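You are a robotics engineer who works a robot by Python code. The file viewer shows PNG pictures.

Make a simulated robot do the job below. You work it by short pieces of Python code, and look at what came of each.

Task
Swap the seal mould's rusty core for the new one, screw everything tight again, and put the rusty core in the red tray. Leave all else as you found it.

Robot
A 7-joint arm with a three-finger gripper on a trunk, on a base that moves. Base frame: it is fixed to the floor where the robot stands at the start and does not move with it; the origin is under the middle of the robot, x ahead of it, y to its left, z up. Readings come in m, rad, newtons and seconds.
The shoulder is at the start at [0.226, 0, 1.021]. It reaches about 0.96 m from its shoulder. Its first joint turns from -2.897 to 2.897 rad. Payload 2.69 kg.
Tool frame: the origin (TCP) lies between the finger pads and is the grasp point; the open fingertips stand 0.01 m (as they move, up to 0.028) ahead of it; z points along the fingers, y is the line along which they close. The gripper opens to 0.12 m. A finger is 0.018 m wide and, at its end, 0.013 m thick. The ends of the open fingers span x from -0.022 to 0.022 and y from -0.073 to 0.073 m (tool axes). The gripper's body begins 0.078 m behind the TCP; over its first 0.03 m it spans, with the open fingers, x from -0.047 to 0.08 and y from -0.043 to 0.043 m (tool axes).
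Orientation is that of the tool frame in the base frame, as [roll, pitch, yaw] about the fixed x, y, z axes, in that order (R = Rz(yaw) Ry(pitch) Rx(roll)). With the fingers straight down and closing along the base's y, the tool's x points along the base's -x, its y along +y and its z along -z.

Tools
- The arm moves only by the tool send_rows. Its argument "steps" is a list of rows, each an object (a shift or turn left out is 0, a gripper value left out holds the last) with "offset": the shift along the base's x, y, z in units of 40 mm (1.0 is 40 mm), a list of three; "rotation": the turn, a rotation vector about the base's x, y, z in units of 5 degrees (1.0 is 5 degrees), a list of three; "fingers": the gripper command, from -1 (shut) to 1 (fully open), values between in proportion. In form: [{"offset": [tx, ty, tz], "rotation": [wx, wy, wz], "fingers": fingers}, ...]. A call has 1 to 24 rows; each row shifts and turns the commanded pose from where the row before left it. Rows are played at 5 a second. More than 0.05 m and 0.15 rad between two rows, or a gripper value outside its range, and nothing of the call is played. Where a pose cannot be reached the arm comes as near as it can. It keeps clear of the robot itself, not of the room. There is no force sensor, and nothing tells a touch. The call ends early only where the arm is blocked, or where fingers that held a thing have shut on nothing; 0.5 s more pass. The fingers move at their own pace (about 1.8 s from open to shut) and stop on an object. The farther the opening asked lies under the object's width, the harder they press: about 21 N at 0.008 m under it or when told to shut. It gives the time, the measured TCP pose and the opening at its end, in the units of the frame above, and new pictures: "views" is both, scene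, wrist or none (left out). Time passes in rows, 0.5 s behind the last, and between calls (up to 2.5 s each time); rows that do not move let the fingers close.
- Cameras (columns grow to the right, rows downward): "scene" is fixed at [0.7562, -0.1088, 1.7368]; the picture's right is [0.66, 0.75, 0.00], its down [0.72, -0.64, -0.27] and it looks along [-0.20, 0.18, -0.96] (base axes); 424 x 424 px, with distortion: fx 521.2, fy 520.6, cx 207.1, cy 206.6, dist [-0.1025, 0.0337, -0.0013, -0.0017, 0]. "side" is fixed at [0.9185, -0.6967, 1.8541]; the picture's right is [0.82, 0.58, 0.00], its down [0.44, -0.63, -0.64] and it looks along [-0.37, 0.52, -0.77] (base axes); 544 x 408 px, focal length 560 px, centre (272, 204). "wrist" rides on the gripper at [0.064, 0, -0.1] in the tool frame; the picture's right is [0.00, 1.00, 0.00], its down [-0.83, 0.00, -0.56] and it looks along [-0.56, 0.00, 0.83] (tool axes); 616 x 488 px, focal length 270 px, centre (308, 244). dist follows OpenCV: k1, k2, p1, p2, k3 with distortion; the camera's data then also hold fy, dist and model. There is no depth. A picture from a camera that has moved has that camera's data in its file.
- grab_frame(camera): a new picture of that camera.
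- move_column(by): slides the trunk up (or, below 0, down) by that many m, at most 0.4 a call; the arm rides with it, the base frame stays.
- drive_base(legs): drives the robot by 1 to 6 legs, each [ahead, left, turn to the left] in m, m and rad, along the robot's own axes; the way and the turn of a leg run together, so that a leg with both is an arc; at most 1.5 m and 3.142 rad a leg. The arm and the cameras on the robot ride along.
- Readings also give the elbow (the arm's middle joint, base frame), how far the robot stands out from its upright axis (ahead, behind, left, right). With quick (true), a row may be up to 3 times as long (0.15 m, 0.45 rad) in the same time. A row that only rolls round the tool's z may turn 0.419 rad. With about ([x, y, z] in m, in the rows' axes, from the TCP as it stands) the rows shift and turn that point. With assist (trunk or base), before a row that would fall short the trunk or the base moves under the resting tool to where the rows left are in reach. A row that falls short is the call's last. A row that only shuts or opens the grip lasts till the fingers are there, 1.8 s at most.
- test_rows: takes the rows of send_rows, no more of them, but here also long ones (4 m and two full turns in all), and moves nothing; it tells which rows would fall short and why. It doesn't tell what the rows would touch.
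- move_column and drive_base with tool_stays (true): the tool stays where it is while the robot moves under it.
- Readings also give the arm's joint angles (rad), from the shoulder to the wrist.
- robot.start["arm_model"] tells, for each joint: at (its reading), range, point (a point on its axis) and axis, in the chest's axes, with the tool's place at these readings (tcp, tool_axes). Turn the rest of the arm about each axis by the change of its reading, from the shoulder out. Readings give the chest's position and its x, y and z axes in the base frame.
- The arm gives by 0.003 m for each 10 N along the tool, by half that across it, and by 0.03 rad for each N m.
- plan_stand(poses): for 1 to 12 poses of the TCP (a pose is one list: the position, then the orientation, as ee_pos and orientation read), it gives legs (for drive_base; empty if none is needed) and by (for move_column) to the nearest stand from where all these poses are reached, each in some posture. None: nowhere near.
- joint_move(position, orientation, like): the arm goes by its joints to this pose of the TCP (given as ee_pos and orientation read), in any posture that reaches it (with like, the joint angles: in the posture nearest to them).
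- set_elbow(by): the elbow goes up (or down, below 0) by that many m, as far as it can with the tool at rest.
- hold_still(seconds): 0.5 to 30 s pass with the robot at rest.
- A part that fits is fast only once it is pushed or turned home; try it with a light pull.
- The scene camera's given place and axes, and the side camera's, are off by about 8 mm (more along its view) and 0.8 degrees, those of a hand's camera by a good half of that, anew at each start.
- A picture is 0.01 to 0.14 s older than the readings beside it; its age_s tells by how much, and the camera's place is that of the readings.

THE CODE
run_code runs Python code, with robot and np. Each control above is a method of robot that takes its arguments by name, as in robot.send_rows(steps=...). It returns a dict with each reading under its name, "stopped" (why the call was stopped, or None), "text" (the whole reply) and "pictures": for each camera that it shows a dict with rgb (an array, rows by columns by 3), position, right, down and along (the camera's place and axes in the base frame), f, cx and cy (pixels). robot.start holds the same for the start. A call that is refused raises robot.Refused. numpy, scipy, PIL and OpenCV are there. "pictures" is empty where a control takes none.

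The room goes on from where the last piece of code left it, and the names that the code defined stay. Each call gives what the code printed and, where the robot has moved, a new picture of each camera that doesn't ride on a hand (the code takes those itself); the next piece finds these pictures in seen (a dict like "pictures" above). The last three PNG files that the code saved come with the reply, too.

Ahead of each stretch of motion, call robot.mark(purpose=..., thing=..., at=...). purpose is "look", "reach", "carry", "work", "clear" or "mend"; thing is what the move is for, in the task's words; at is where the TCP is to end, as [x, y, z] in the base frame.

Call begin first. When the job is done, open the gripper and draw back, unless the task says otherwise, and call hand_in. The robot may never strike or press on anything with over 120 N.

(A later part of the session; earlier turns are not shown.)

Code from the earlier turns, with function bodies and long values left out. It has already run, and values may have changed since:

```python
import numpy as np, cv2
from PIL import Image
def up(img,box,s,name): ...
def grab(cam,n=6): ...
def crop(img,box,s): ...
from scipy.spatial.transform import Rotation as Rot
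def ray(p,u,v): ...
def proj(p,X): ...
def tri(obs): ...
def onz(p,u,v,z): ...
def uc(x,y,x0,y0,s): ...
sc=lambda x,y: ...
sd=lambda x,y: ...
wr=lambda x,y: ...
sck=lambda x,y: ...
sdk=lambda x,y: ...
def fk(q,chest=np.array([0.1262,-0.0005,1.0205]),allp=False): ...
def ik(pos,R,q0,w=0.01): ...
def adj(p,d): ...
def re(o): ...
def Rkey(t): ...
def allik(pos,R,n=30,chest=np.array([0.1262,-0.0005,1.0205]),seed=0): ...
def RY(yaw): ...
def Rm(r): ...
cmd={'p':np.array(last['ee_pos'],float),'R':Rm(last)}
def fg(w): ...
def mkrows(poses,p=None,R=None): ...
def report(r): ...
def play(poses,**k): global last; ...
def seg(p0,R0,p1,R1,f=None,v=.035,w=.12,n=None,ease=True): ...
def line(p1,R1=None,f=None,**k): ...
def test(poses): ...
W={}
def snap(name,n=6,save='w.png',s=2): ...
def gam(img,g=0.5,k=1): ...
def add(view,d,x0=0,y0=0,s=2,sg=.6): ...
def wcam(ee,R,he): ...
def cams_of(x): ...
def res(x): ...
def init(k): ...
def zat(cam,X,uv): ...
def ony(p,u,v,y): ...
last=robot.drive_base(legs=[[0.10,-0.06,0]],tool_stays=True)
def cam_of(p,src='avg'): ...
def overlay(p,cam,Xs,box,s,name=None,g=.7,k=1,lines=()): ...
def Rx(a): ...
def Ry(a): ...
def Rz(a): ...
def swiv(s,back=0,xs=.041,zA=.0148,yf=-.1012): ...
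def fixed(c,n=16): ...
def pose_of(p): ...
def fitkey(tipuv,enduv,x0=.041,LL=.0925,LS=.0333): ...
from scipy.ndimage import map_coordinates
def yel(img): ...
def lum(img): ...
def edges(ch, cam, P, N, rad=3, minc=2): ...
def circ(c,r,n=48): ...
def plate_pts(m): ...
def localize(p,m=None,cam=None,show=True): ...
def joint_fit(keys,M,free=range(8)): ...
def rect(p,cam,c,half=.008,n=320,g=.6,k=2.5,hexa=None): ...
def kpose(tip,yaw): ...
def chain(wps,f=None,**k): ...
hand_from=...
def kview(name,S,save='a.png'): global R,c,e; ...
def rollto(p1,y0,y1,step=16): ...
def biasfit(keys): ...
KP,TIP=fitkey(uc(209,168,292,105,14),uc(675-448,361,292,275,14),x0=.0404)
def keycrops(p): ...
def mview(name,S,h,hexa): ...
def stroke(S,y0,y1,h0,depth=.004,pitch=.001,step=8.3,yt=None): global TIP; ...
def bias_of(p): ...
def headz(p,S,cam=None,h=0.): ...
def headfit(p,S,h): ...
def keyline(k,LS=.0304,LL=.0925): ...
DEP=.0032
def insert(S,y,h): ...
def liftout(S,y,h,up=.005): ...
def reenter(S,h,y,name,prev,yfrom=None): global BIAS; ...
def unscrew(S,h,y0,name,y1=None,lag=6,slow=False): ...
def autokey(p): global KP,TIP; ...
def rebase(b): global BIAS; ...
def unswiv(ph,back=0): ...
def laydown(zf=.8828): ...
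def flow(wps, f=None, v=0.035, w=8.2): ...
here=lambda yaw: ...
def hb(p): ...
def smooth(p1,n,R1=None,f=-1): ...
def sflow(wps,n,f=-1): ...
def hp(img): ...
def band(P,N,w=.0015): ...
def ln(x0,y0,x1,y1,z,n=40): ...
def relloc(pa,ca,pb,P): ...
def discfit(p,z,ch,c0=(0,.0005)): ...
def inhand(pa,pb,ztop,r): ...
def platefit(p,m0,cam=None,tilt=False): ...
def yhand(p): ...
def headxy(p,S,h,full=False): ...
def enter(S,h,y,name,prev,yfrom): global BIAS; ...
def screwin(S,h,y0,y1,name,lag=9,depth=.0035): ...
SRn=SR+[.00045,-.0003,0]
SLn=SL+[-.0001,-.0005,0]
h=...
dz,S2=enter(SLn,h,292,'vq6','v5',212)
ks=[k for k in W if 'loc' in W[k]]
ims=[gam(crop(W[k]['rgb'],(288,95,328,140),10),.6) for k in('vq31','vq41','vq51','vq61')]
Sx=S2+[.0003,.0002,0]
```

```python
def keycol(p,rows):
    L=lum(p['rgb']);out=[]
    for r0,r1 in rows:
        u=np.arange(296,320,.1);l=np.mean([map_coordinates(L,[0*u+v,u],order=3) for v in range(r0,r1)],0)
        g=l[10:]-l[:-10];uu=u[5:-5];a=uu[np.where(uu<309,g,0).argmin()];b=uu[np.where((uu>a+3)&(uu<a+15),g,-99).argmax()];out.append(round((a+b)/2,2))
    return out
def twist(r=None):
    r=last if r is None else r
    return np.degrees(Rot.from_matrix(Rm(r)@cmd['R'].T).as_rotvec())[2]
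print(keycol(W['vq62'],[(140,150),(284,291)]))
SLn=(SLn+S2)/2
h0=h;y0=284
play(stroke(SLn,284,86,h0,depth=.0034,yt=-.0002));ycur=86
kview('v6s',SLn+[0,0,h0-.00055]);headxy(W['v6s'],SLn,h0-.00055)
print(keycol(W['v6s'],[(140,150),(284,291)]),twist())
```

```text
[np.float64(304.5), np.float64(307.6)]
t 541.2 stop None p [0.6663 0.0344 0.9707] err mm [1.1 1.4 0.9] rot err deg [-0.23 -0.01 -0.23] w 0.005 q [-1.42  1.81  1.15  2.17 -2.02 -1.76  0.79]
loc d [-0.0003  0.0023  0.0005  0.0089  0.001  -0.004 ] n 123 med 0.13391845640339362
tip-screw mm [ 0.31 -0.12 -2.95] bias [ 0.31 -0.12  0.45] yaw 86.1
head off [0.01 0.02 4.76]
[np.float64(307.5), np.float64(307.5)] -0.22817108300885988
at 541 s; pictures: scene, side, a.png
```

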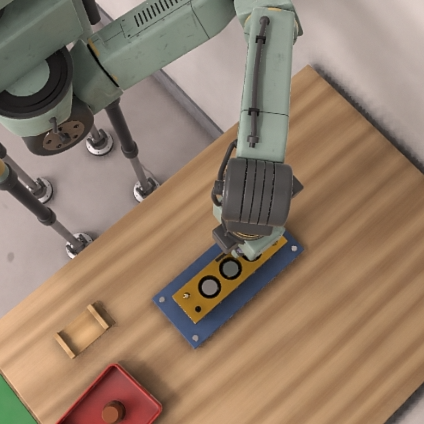

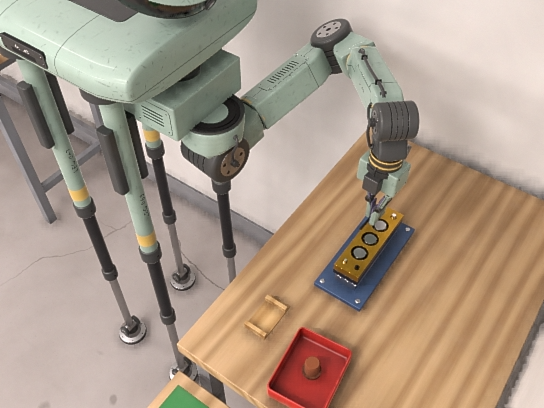

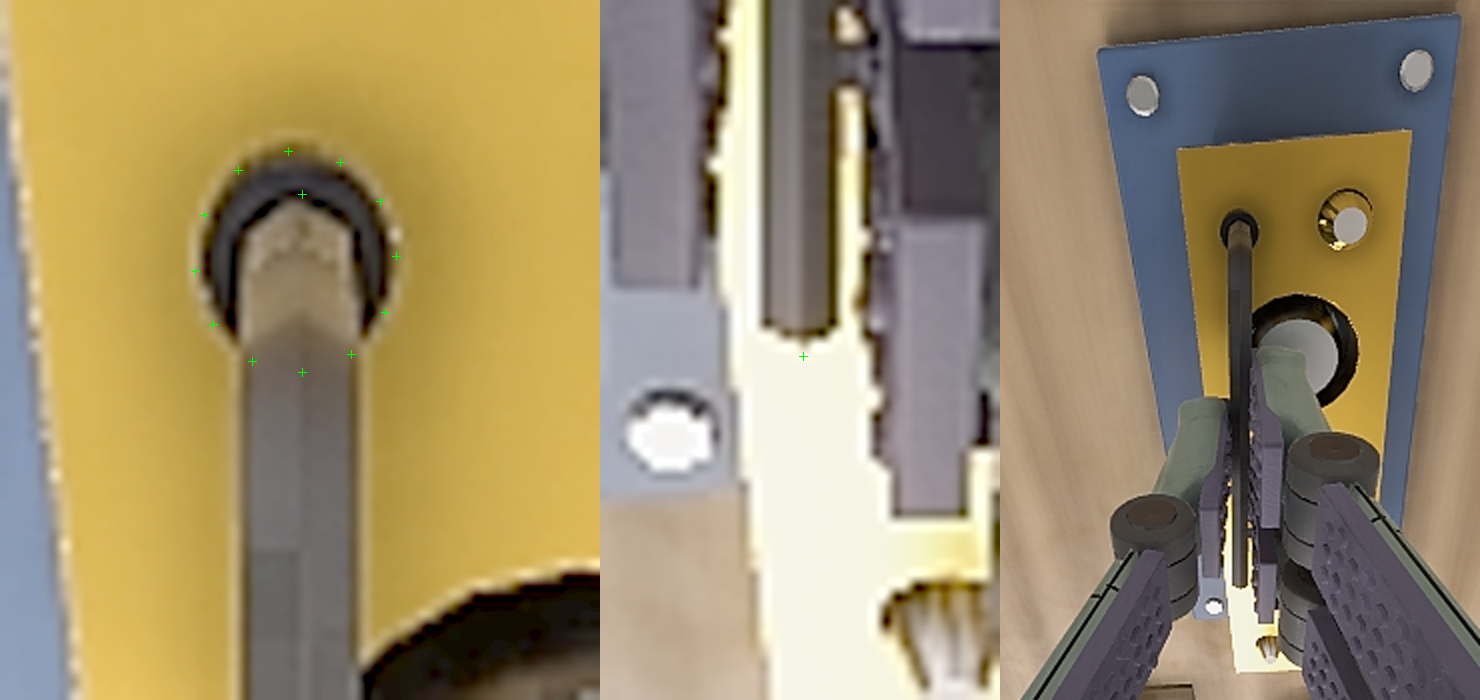

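```python
def feel(name,y):
    p=snap(name,n=4,save=None);p['loc']=localize(p)[0];e,R=hand_from(p['loc'])
    lag=(np.degrees(np.arctan2(R[1,0],R[0,0]))-y+180)%360-180
    kc=keycol(p,[(284,291)])[0]
    print('>>> y',y,'lag %.2f'%lag,'twist %.2f'%twist(),'w',last['width'],'rear',kc,'bias',((e+R@TIP-cmd['p']-cmd['R']@TIP)*1e3).round(2))
    return lag>.7 or last['width']>.0055 or abs(kc-307.55)>.9 or last['stopped']
def hh(y):return max(h0+.001*(y-y0)/360,-.0001)
for yn in(62,46,30,14,-2,-14,-25):
    play(stroke(SLn,ycur,yn,hh(ycur),depth=.0034,yt=-.0002));ycur=yn
    if feel('v6_%d'%yn,yn):break
kview('v6e',SLn+[0,0,hh(ycur)])
```

```text
t 542.1 stop None p [0.6478 0.0385 0.9692] err mm [ 0.3  0.5 -0.5] rot err deg [-0.2  -0.26 -0.12] w 0.005 q [-1.48  1.82  1.13  2.22 -2.04 -1.75  1.22]
loc d [ 0.0001  0.001  -0.0001  0.002   0.0005 -0.0034] n 210 med 0.12583018184207548
>>> y 62 lag 0.07 twist -0.12 w 0.005 rear 307.65 bias [ 0.35 -0.33  0.56]
t 543.0 stop None p [0.6377 0.046  0.9707] err mm [0.2 0.8 1.1] rot err deg [-0.27 -0.03 -0.22] w 0.005 q [-1.52  1.81  1.12  2.24 -2.05 -1.75  1.52]
loc d [ 0.0002  0.0008 -0.0001 -0.0009  0.002  -0.0025] n 266 med 0.1250574438323337
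>>> y 46 lag 0.08 twist -0.22 w 0.005 rear 305.5 bias [ 0.5  -0.6   0.78]
loc d [ 0.0003  0.0008 -0.0001 -0.0005  0.0014 -0.0026] n 267 med 0.12729441928709712
tip-screw mm [ 0.5  -0.6  -2.59] bias [ 0.5  -0.6   0.81] yaw 46.1
at 543 s; pictures: scene, side, a.png
```

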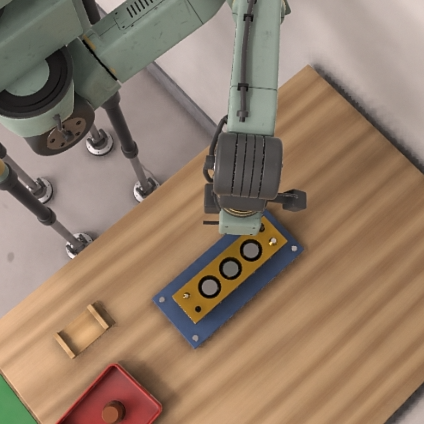

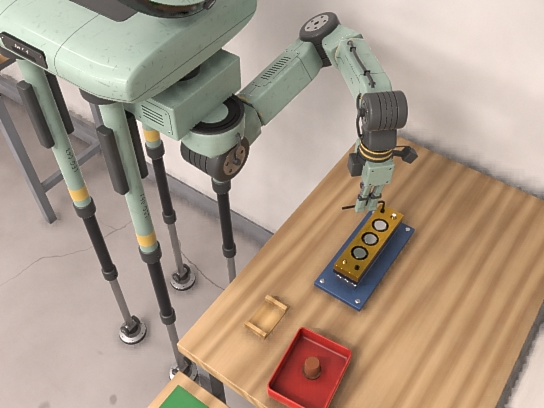

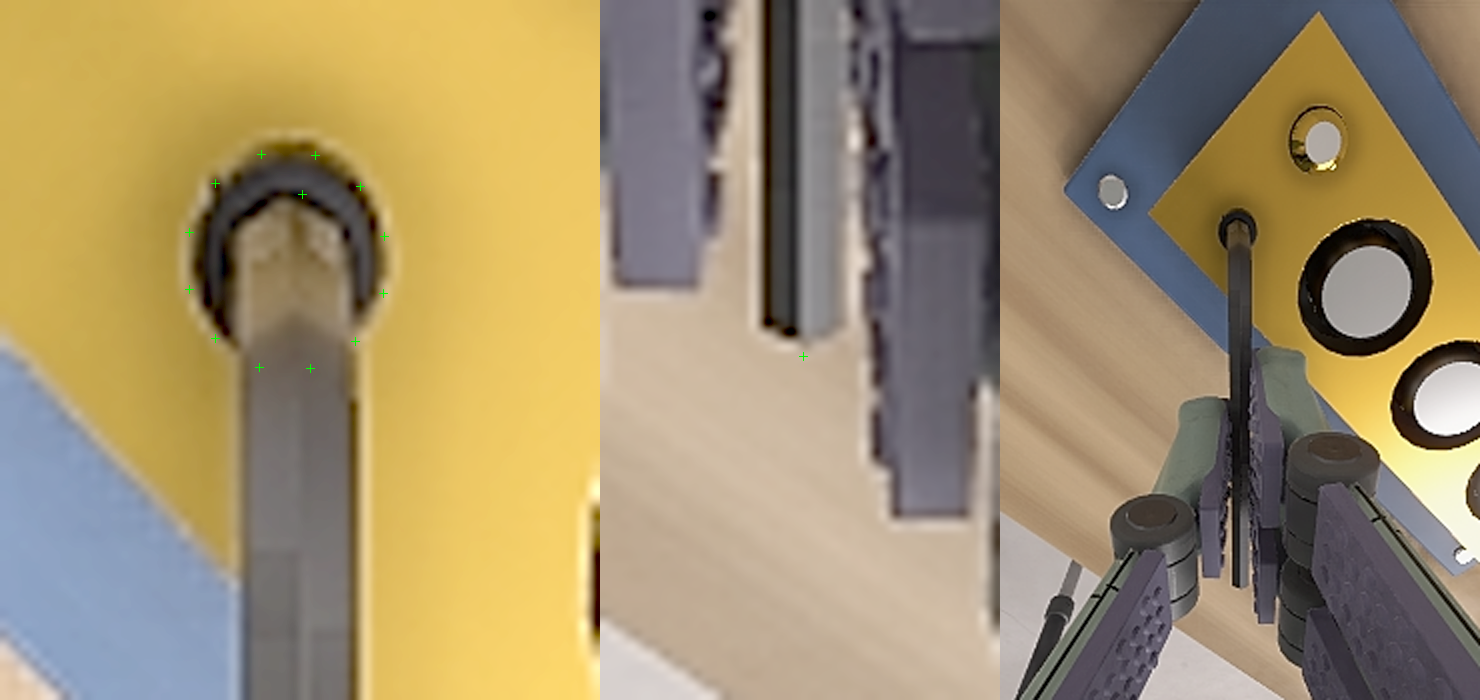

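```python
def feel(name,y):
    p=snap(name,n=4,save=None);p['loc']=localize(p)[0];e,R=hand_from(p['loc'])
    lag=(np.degrees(np.arctan2(R[1,0],R[0,0]))-y+180)%360-180
    b=e+R@TIP-cmd['p']-cmd['R']@TIP
    print('>>> y',y,'lag %.2f'%lag,'twist %.2f'%twist(),'w',last['width'],'bias',(b*1e3).round(2),'tool',(b@R*1e3).round(2))
    return lag>.7 or last['width']>.0055 or (b@R)[1]>.0015 or last['stopped']
rebase(np.array([0,0,.0006]))
for yn in(34,18,2,-12,-25):
    play(stroke(SLn,ycur,yn,hh(ycur),depth=.0034,yt=-.0002));ycur=yn
    if feel('v6_%d'%yn,yn):break
kview('v6e',SLn+[0,0,hh(ycur)])
```

```text
t 543.8 stop None p [0.6309 0.0521 0.9704] err mm [-0.7 -0.1  0.8] rot err deg [-0.28 -0.26 -0.31] w 0.005 q [-1.55  1.82  1.11  2.25 -2.06 -1.74  1.75]
loc d [ 0.0006  0.0005 -0.      0.0001  0.0017 -0.0026] n 277 med 0.13029561425839667
>>> y 34 lag 0.03 twist -0.31 w 0.005 bias [ 0.28 -0.68  0.84] tool [-0.15  0.72 -0.84]
t 544.7 stop None p [0.625  0.0641 0.9696] err mm [-1.1  0.9  0. ] rot err deg [-0.32 -0.23 -0.24] w 0.005 q [-1.59  1.82  1.11  2.25 -2.06 -1.75  2.06]
loc d [ 0.      0.0003 -0.0006  0.0006  0.0048 -0.0001] n 261 med 0.12967691632266273
>>> y 18 lag 0.03 twist -0.24 w 0.005 bias [ 0.12 -0.79  0.67] tool [-0.13  0.8  -0.67]
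t 545.4 stop None p [0.6237 0.0752 0.9711] err mm [-0.2 -0.1  1.6] rot err deg [-0.55  0.04 -0.22] w 0.005 q [-1.61  1.81  1.11  2.24 -2.06 -1.76  2.38]
loc d [-0.0004 -0.0003 -0.0003 -0.0005  0.0058 -0.0007] n 256 med 0.1368667429936624
>>> y 2 lag 0.11 twist -0.22 w 0.005 bias [-0.04 -0.54  0.68] tool [-0.06  0.54 -0.67]
t 546.5 stop None p [0.6242 0.0867 0.9703] err mm [-0.6  0.7  0.8] rot err deg [-0.07  0.13 -0.2 ] w 0.005 q [-1.62  1.79  1.11  2.23 -2.04 -1.78  2.65]
loc d [-0.0003  0.0002 -0.0008 -0.0001  0.0052 -0.0022] n 185 med 0.1269383277498949
>>> y -12 lag 0.16 twist -0.20 w 0.005 bias [-0.19 -0.54  0.76] tool [-0.08  0.57 -0.76]
t 547.2 stop None p [0.6287 0.0969 0.9712] err mm [0.8 1.4 1.8] rot err deg [-0.19  0.21  0.08] w 0.005 q [-1.61  1.74  1.1   2.2  -2.   -1.83  2.88]
loc d [ 0.0006 -0.0003 -0.0003  0.0001  0.0044 -0.0048] n 137 med 0.12709785225063047
>>> y -25 lag 0.46 twist 0.08 w 0.005 bias [-0.09 -0.18  0.97] tool [-0.01  0.21 -0.96]
loc d [ 0.0007 -0.0003 -0.0003  0.0001  0.0037 -0.005 ] n 136 med 0.12280873958110722
tip-screw mm [-0.08 -0.19 -2.42] bias [-0.08 -0.19  0.98] yaw -24.5
at 547 s; pictures: scene, side, a.png
```

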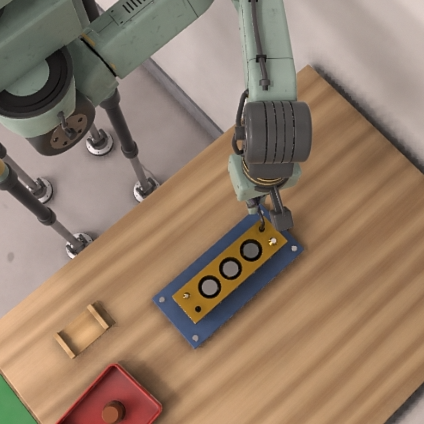

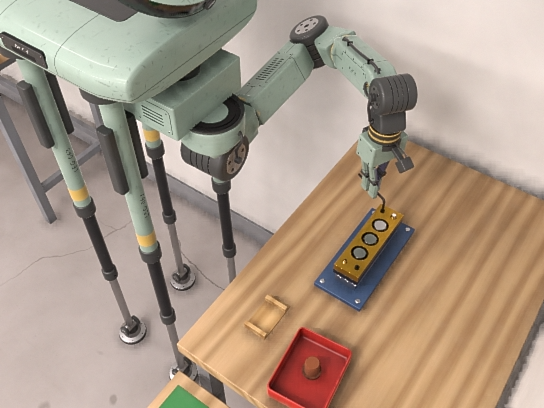

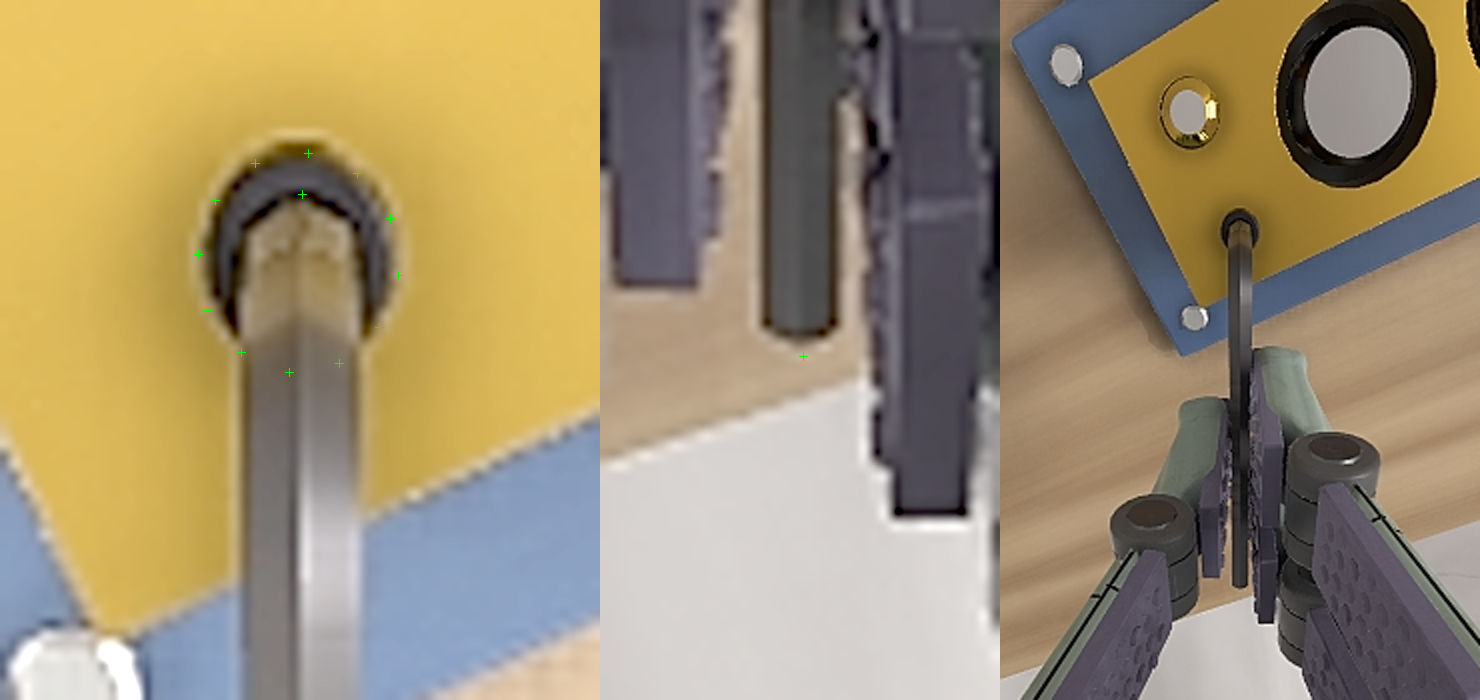

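```python
robot.mark(purpose='reach',thing='right screw of the seal mould',at=list(map(float,kpose(SRn+[0,0,.011],271)[0])))
play(liftout(SLn,-21,0.,up=.006)+[kpose(SLn+[0,0,.016],-17)])
play(rollto(kpose(SRn+[0,0,.014],271)[0],-17,191),quick=True)
hR=mview('r0',SRn,.0004,271);autokey(W['r0'])
hL=headz(W['r0'],SLn,h=0.)
Image.fromarray(np.hstack([rect(W['r0'],W['r0']['loc'],SLn+[0,0,hL-.0003],n=488,hexa=-14),W['r0']['rgb'].astype(np.uint8)])).save('a.png')
print(bias_of(W['r0']))
```

```text
t 548.5 stop None p [0.6266 0.0903 0.9896] err mm [0.8 0.5 0.7] rot err deg [0.   0.12 0.04] w 0.005 q [-1.61  1.8   1.07  2.19 -2.06 -1.82  2.74]
t 551.8 stop None p [ 0.6971 -0.038   0.9865] err mm [ 1.5  0.7 -0.4] rot err deg [ 0.1  -0.04  0.09] w 0.005 q [-1.22  1.94  1.19  2.09 -2.08 -1.69 -1.17]
loc d [-0.0008 -0.0007 -0.0012 -0.0028  0.0026 -0.0039] n 277 med 0.12503216078966875
rise 0.61 side -0.03 tan 0.44 n 36 med 0.12
tipuv [308.  106.7] end 293.95 n 14 con 24 tip [45.15 -0.1  49.9 ]
rise -0.24 side 0.03 tan 0.82 n 36 med 0.01
[ 0.0008 -0.0006  0.    ]
at 552 s; pictures: scene, side, b.png, a.png
```

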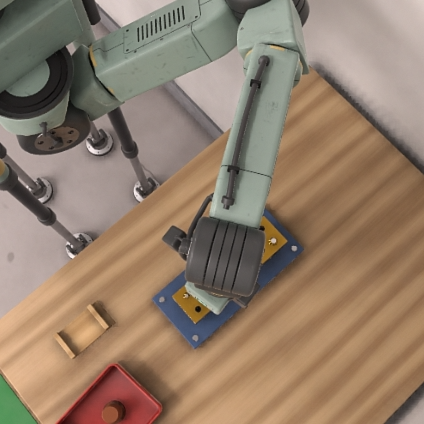

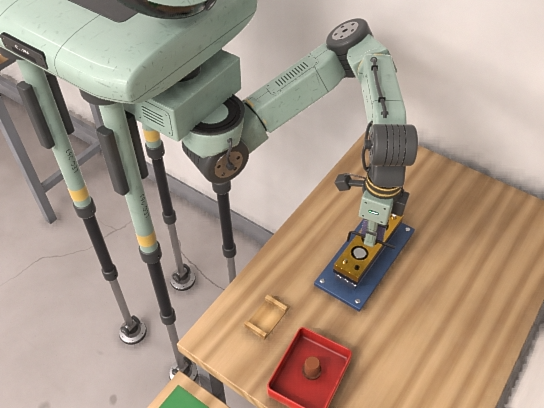

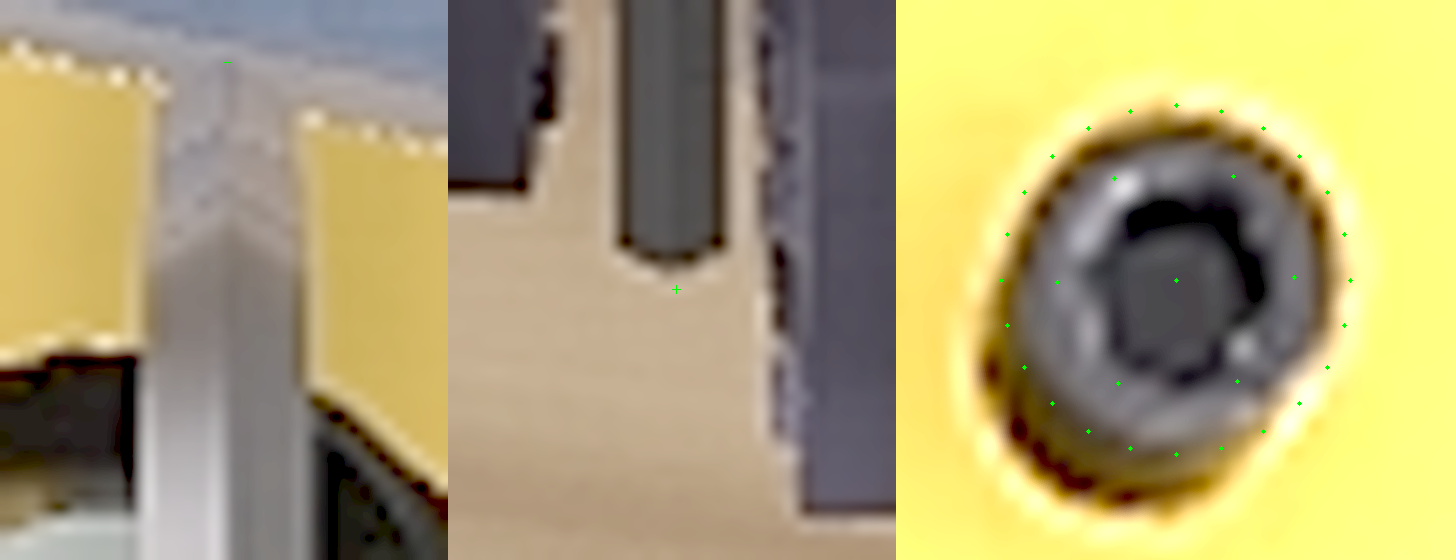

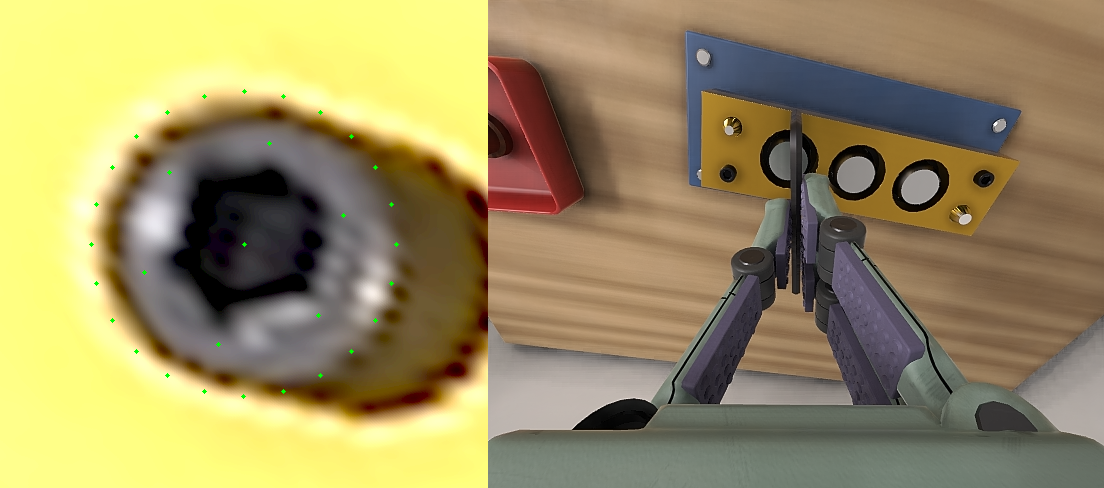

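```python
print(KP,TIP)
KPr,TIPr=KP.copy(),TIP.copy()
TIP=np.array([.04416,-.00034,.04976]);autokey(W['v5']);print(KP)
Image.fromarray(np.hstack([gam(crop(W[k]['rgb'],(293,98,323,138),14),.7) for k in('v5','r0','vq60')])).save('a.png')
Image.fromarray(np.hstack([gam(crop(W[k]['rgb'],(293,275,323,305),14),.7) for k in('v5','r0','vq60')])).save('b.png')
```

```text
[ 0.0453  0.0195  0.3313 -0.0001] [ 0.0451 -0.0001  0.0499]
tipuv [307.5 109. ] end 294.85 n 16 con 88 tip [44.16 -0.34 49.76]
[ 0.0442  0.0194  0.0896 -0.0003]
at 552 s; pictures: a.png, b.png
```

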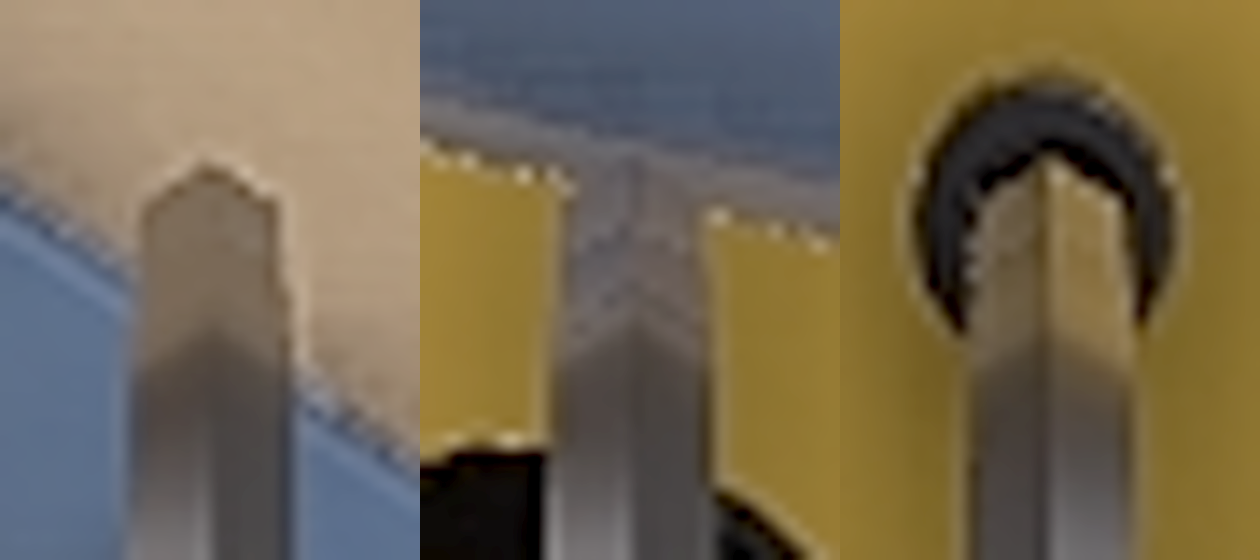

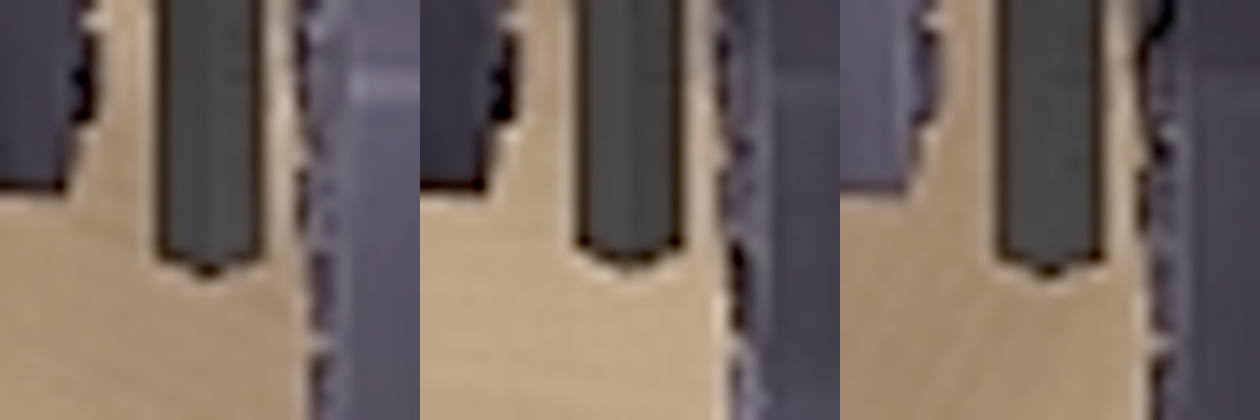

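```python
TIP=np.array([.04442,-.0002,.0497]);KP[0]+=.00026;KP[3]=TIP[1]
robot.mark(purpose='work',thing='right screw of the seal mould',at=list(map(float,kpose(SRn+[0,0,hR-.0035],271)[0])))
dz,S2=enter(SRn,hR,271,'rq','r0',191)
print(dz,S2-SRn)
```

```text
t 553.5 stop None p [ 0.6946 -0.038   0.9757] err mm [-1.   0.4  0.2] rot err deg [ 0.06  0.15 -0.27] w 0.005 q [-1.23  1.95  1.23  2.11 -2.07 -1.65 -2.56]
loc d [ 0.     -0.0006 -0.0005 -0.0006  0.0013 -0.0029] n 148 med 0.12396643878155476
tip-screw mm [-0.36 -0.03  1.48] bias [-0.36 -0.03 -0.52] yaw -89.0
head off [0.05 0.16 4.8 ]
t 554.6 stop None p [ 0.6951 -0.0383  0.9708] err mm [-0.6 -0.1  0.5] rot err deg [-0.18  0.2   0.02] w 0.005 q [-1.23  1.94  1.23  2.12 -2.07 -1.65 -2.56]
loc d [-0.0001 -0.0001 -0.0007  0.0012  0.0015 -0.004 ] n 153 med 0.1226844988946113
tip-screw mm [ 0.1  -0.25 -1.77] bias [ 0.1  -0.25  1.43] yaw -88.7
dz 1.4252633962851604
0.0014252633962851605 [0.     0.0002 0.    ]
at 555 s; pictures: scene, side, a.png, c.png
```

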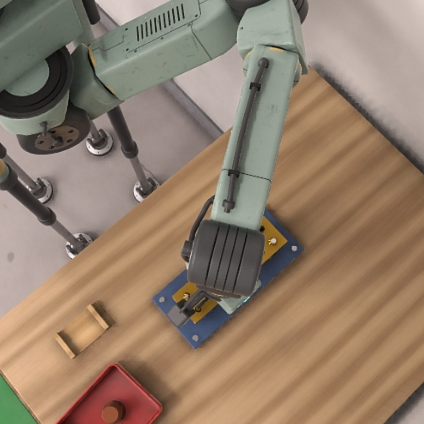

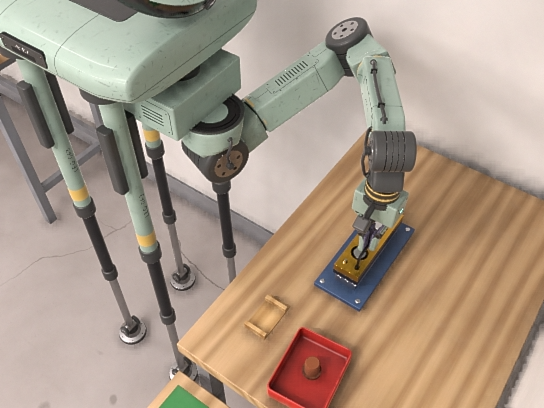

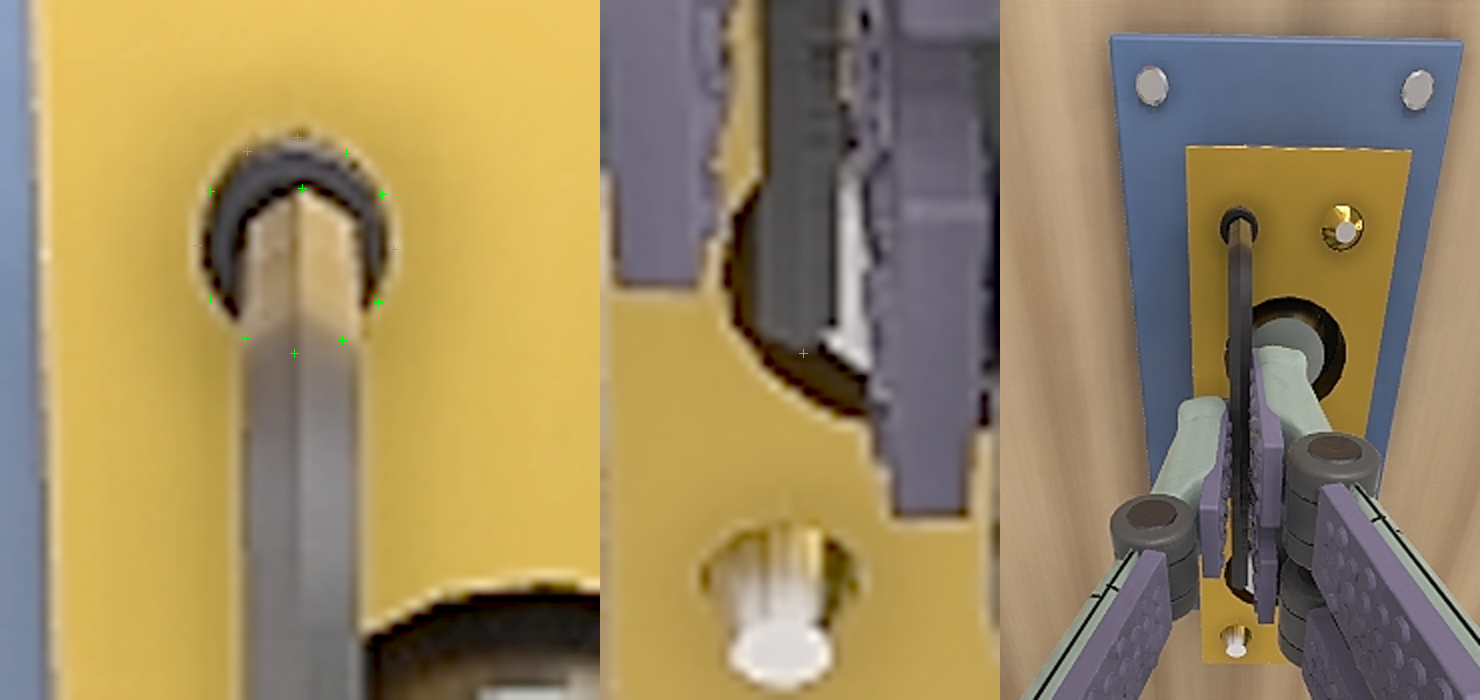

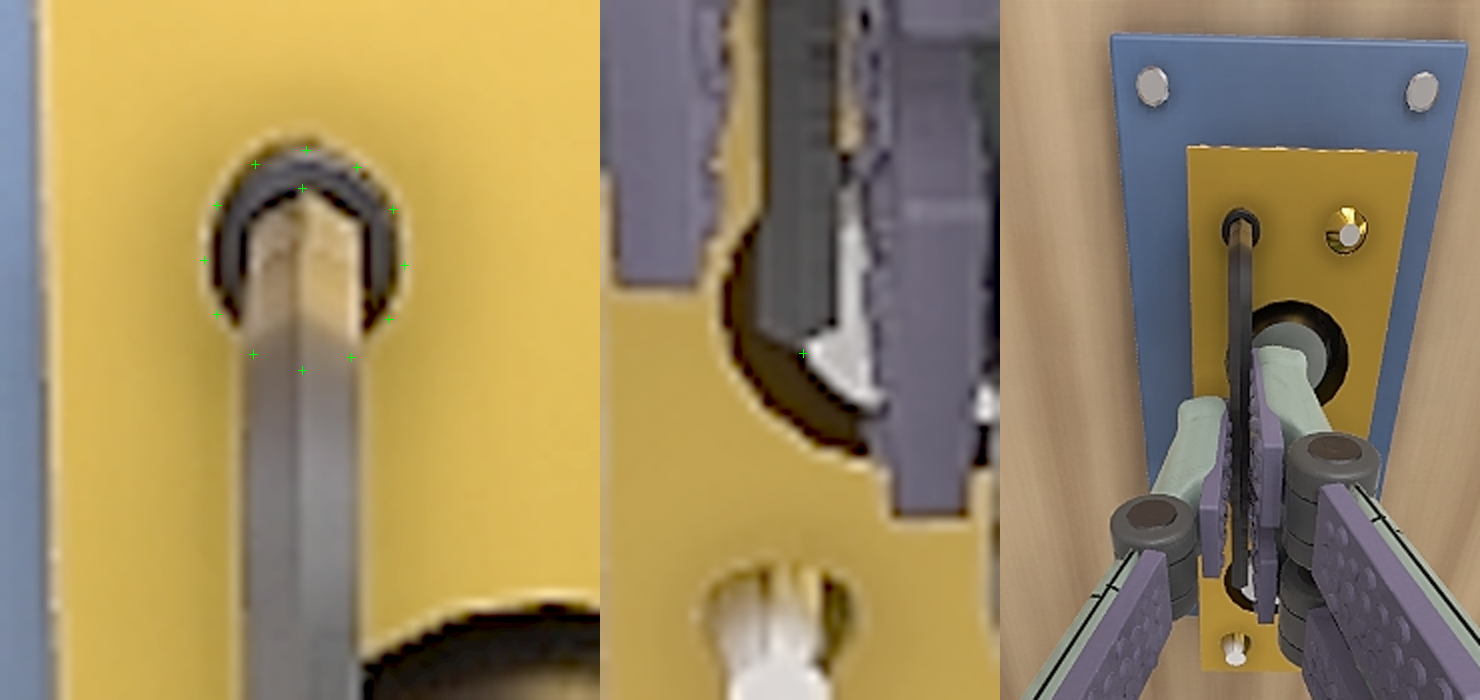

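```python
SRn=(SRn+S2)/2
h0=hR;y0=271
def hh(y):return max(h0+.001*(y-y0)/360,-.0002)
play(stroke(SRn,271,113,h0,depth=.0036,yt=-.0002));ycur=113
stop=feel('r1_113',113)
e,R=hand_from(W['r1_113']['loc']);dep=(e+R@TIP-SRn)[2]-hh(113);print('depth',dep)
if not stop and dep<-.002:
  for yn in(97,81,65,49,33,17,1,-15,-31,-47):
    play(stroke(SRn,ycur,yn,hh(ycur),depth=.0036,yt=-.0002));ycur=yn
    if feel('r1_%d'%yn,yn):break
kview('r1e',SRn+[0,0,hh(ycur)])
```

```text
t 558.9 stop None p [ 0.7148 -0.1222  0.9706] err mm [0.7 1.3 1.2] rot err deg [ 0.21 -0.51 -0.18] w 0.0052 q [-0.92  1.83  1.21  2.05 -1.97 -1.75 -0.04]
loc d [ 0.0001  0.0004  0.0002 -0.0002  0.0012 -0.0051] n 80 med 0.12321952930593293
>>> y 113 lag 0.21 twist -0.18 w 0.0052 bias [1.04 0.31 0.72] tool [-0.12  1.08 -0.72]
depth -0.00287762761210709
t 559.7 stop None p [ 0.7015 -0.1256  0.9703] err mm [-0.7  1.2  0.9] rot err deg [-0.07 -0.39  0.35] w 0.0052 q [-0.94  1.85  1.21  2.09 -1.99 -1.73  0.21]
loc d [ 0.0002  0.0009  0.0002 -0.0002  0.0066 -0.0022] n 83 med 0.1206263015772863
>>> y 97 lag 0.57 twist 0.35 w 0.0052 bias [1.25 0.09 0.89] tool [-0.07  1.26 -0.87]
t 560.5 stop None p [ 0.69   -0.1256  0.9705] err mm [0.1 1.  1.1] rot err deg [-0.03 -0.55  0.3 ] w 0.0052 q [-0.94  1.81  1.17  2.12 -1.98 -1.77  0.44]
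loc d [ 0.0002  0.0004 -0.0004  0.0006  0.0067 -0.0083] n 90 med 0.11111721576480167
>>> y 81 lag 0.84 twist 0.30 w 0.0052 bias [ 1.47 -0.11  1.13] tool [ 0.1   1.48 -1.12]
loc d [ 0.      0.0004 -0.0004  0.0004  0.0076 -0.0075] n 90 med 0.11688957492560964
tip-screw mm [ 1.47 -0.11 -2.44] bias [ 1.47 -0.11  1.16] yaw 81.8
at 560 s; pictures: scene, side, a.png
```

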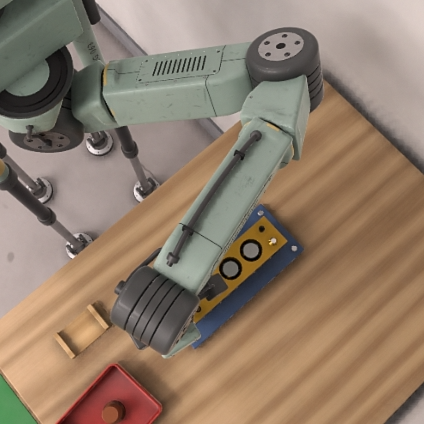

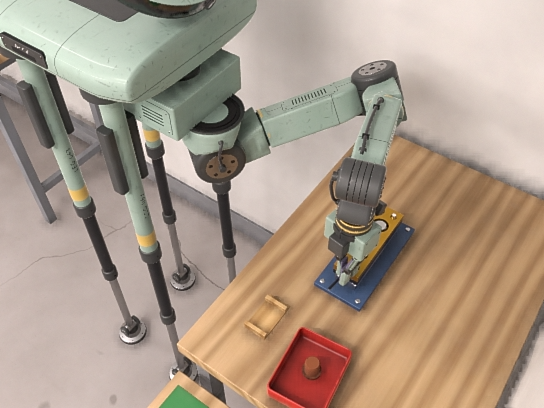

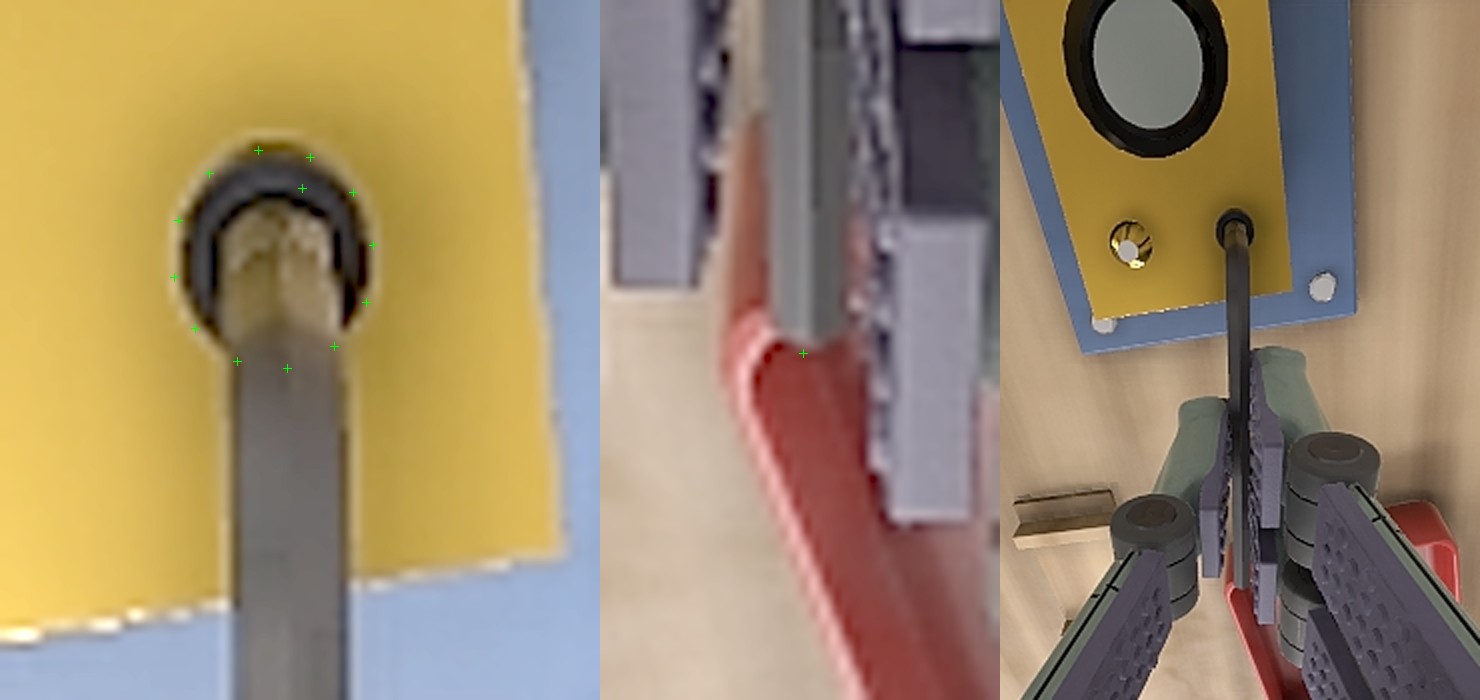

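```python
Image.fromarray(np.hstack([gam(crop(W[k]['rgb'],(291,98,321,133),16),.55,1.8) for k in('r1_113','r1_97','r1e')])).save('a.png')
print([k for k in W])
for k in [k for k in W if 'loc' in W[k]][:40]:
    e,R=hand_from(W[k]['loc']);t=e+R@TIP
    S=SLn if t[1]>0 else SRn
    print(k,((t-S)@R*1e3).round(2),np.degrees(np.arctan2(R[1,0],R[0,0])).round(2))
```

```text
['s', 'a', 'b', 'c', 'g', 'h', 'r1', 'r2', 'i0', 'i1', 'i2', 'i3', 'i4', 'm1', 'j0', 'j1', 'm2', 'k0', 'k1', 'm3s', 'm3', 'l0', 'l1', 'm4s', 'm4', 'n0', 'n1', 'm5s', 'm5', 'o0', 'o1', 'm6s', 'm6', 'p0', 'p1', 'm7s', 'm7', 'q80', 'q81', 'm8s', 'm8', 'L0', 'La0', 'La1', 'L1s', 'L1', 'Lq20', 'Lq21', 'L2s', 'L2', 'Lq30', 'Lq31', 'L3s', 'L3', 'Lq40', 'Lq41', 'L4s', 'L4', 'Lq50', 'Lq51', 'L5s', 'L5', 'Lq60', 'Lq61', 'L6s', 'L6', 'Lq70', 'Lq71', 'L7s', 'L8', 'u1', 'u2', 'u3', 'u4', 'P0', 'P1', 'P2', 'P3', 'P4', 'P5', 'P6', 'P7', 'D0', 'D1', 'D2', 'D3', 'D4', 'D5', 'C0', 'C1', 'C2', 'T0', 'N0', 'N1', 'N2', 'N3', 'D6', 'D7', 'D8', 'D9', 'D10', 'Y0', 'Y1', 'Y2', 'Y3', 'Y4', 'Y5', 'K0', 'K1', 'K2', 't0', 'ta0', 'ta1', 't1s', 't1', 'tb0', 'tb1', 't2s', 't2', 'tq30', 'tq31', 't3s', 't3', 'tq40', 'tq41', 't4s', 't4', 'tq50', 'tq51', 't5s', 't5', 'tq60', 'tq61', 'v0', 'va0', 'va1', 'v1s', 'v1', 'vq20', 'vq21', 'v2s', 'v2', 'vq30', 'vq31', 'vq32', 'v3s', 'v3', 'vq40', 'vq41', 'v4s', 'v4', 'vq50', 'vq51', 'v5s', 'v5', 'vq60', 'vq61', 'vq62', 'v6s', 'v6_62', 'v6_46', 'v6e', 'v6_34', 'v6_18', 'v6_2', 'v6_-12', 'v6_-25', 'r0', 'rq0', 'rq1', 'r1_113', 'r1_97', 'r1_81', 'r1e']
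r2 [-30.04  20.86  12.99] -0.14
i0 [ 3.24  1.1  -6.87] -5.17
i1 [ 3.75  0.28 -1.01] -4.69
i2 [ 3.13  0.36 -0.38] -4.66
i3 [ 3.41 -0.18  1.54] 40.0
i4 [4.78 1.07 0.35] 154.95
m1 [ 44.42 -41.98  -9.23] 44.88
j0 [ 3.36 -0.05 -5.16] -45.1
j1 [3.43 0.77 0.8 ] -45.51
m2 [ 44.28 -41.14  -9.77] 44.85
k0 [ 2.25  0.69 -5.56] -45.29
k1 [ 2.93  1.38 -0.07] -45.1
m3s [ 4.12  1.22 -0.11] 120.39
m3 [ 42.1  -41.25 -10.01] 44.97
l0 [ 2.58  2.8  -5.5 ] -44.16
l1 [ 2.87  1.21 -1.92] -43.97
m4s [3.69 0.01 0.09] 120.48
m4 [ 44.71 -39.96  -9.39] 44.79
n0 [ 2.55  0.07 -8.17] -45.15
n1 [ 2.66 -0.26 -2.15] -45.01
m5s [ 3.42 -0.68 -2.3 ] 120.35
m5 [ 44.56 -40.76 -11.93] 44.84
o0 [ 2.59  1.11 -8.96] -51.36
o1 [ 3.36 -0.38 -3.56] -51.23
m6s [ 4.17  0.15 -3.68] 111.63
m6 [ 45.31 -41.24 -12.73] 50.08
p0 [ 2.02 -0.92 -6.21] -50.05
p1 [ 2.19 -0.46 -1.34] -49.88
m7s [ 3.25 -0.57 -1.55] 115.19
m7 [ 43.73 -42.44 -10.42] 44.62
q80 [ 2.28  0.17 -7.39] -43.28
q81 [ 2.19 -0.32 -1.75] -43.13
m8s [ 3.76  0.39 -1.48] 122.22
m8 [ 44.23 -41.85 -11.47] 46.73
L0 [ 15.17 -30.75  -9.16] 34.95
La0 [ 3.41 -0.3  -2.3 ] -3.21
La1 [ 2.76 -0.17  2.95] -3.07
L1s [2.98 0.18 2.29] 141.66
L1 [ 36.84 -40.7  -11.37] 64.89
Lq20 [ 2.68  0.26 -3.28] -19.36
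at 560 s; pictures: a.png
```

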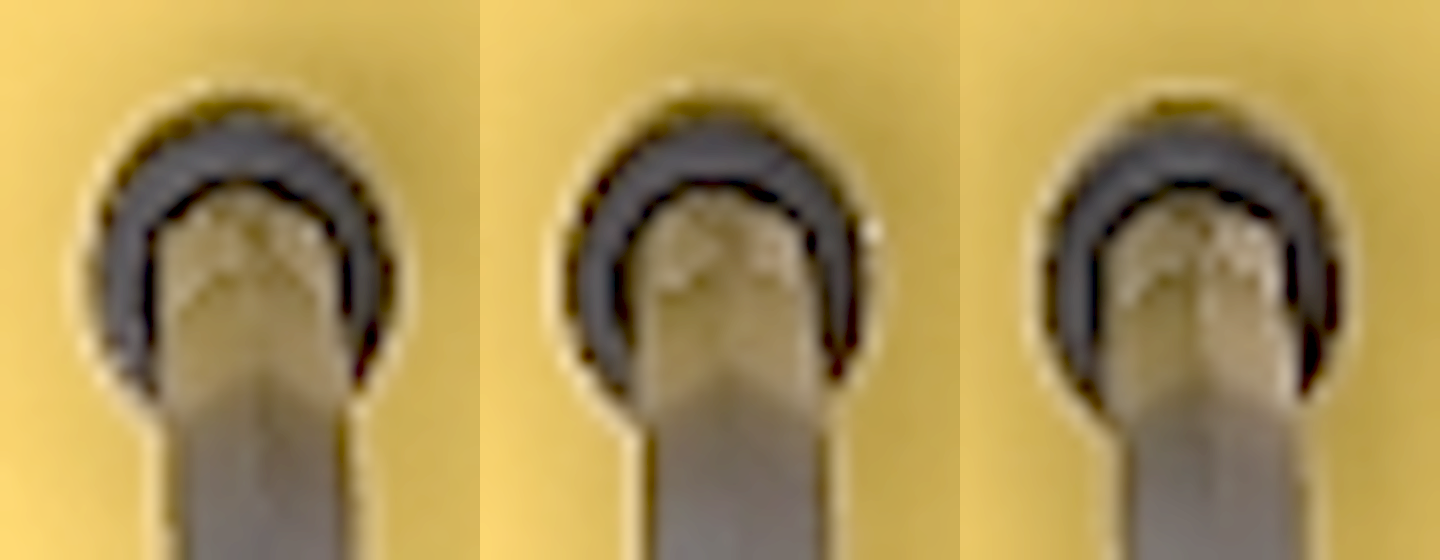

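```python
def feel(name,y):
    p=snap(name,n=6,save=None);p['loc']=localize(p)[0];e,R=hand_from(p['loc'])
    lag=(np.degrees(np.arctan2(R[1,0],R[0,0]))-y+180)%360-180
    b=e+R@TIP-cmd['p']-cmd['R']@TIP
    print('>>> y',y,'lag %.2f'%lag,'twist %.2f'%twist(),'w',last['width'],'bias',(b*1e3).round(2),'tool',(b@R*1e3).round(2))
    return lag>1.4 or last['width']>.0058 or (b@R)[1]>.0024 or last['stopped']
ks=[]
for yn in(71,61,51,41):
    play(stroke(SRn,ycur,yn,hh(ycur),depth=.0039,yt=-.0002));ycur=yn;ks.append('r1_%d'%yn)
    if feel('r1_%d'%yn,yn):break
kview('r1e',SRn+[0,0,hh(ycur)])
Image.fromarray(np.hstack([gam(crop(W[k]['rgb'],(289,98,319,133),12),.55,1.8) for k in ks])).save('b.png')
```

```text
t 561.2 stop None p [ 0.6837 -0.1248  0.9701] err mm [ 1.4 -0.   1.1] rot err deg [-0.36 -0.52  0.39] w 0.0058 q [-0.97  1.83  1.17  2.15 -2.01 -1.74  0.62]
loc d [ 0.0003  0.0001 -0.0002 -0.0004  0.0025 -0.0055] n 95 med 0.10826521421937317
>>> y 71 lag 0.61 twist 0.39 w 0.0058 bias [ 1.48 -0.38  1.46] tool [ 0.11  1.53 -1.45]
t 562.0 stop None p [ 0.6766 -0.1211  0.9712] err mm [1.4 0.6 2.2] rot err deg [-0.69 -0.31  0.54] w 0.0058 q [-0.97  1.8   1.14  2.17 -2.   -1.77  0.77]
loc d [ 0.0003  0.0004 -0.0007 -0.0014  0.0057 -0.0085] n 111 med 0.11743479393125718
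>>> y 61 lag 0.99 twist 0.54 w 0.0058 bias [ 1.41 -0.51  1.66] tool [ 0.2   1.5  -1.65]
t 562.7 stop None p [ 0.6706 -0.1172  0.9718] err mm [1.8 0.2 2.8] rot err deg [-0.78 -0.52  0.74] w 0.0058 q [-1.01  1.83  1.15  2.19 -2.03 -1.73  0.96]
loc d [ 0.0002  0.0003  0.0004  0.0002  0.0041 -0.0071] n 133 med 0.1232168476449991
>>> y 51 lag 0.97 twist 0.74 w 0.0058 bias [ 1.32 -0.55  1.84] tool [ 0.38  1.4  -1.83]
t 563.6 stop None p [ 0.6649 -0.113   0.9707] err mm [ 1.7 -1.   1.8] rot err deg [-0.66 -0.43  0.88] w 0.0062 q [-1.02  1.82  1.13  2.21 -2.04 -1.74  1.13]
loc d [ 0.0001 -0.0005 -0.0002 -0.001   0.0037 -0.0077] n 151 med 0.11242550648037536
>>> y 41 lag 1.08 twist 0.88 w 0.0062 bias [ 1.55 -0.96  1.99] tool [ 0.51  1.77 -1.97]
loc d [ 0.0001 -0.0004 -0.0002 -0.0009  0.0037 -0.0076] n 151 med 0.11774903396677416
tip-screw mm [ 1.55 -0.96 -1.9 ] bias [ 1.55 -0.96  2.  ] yaw 42.1
at 564 s; pictures: scene, side, a.png, b.png
```

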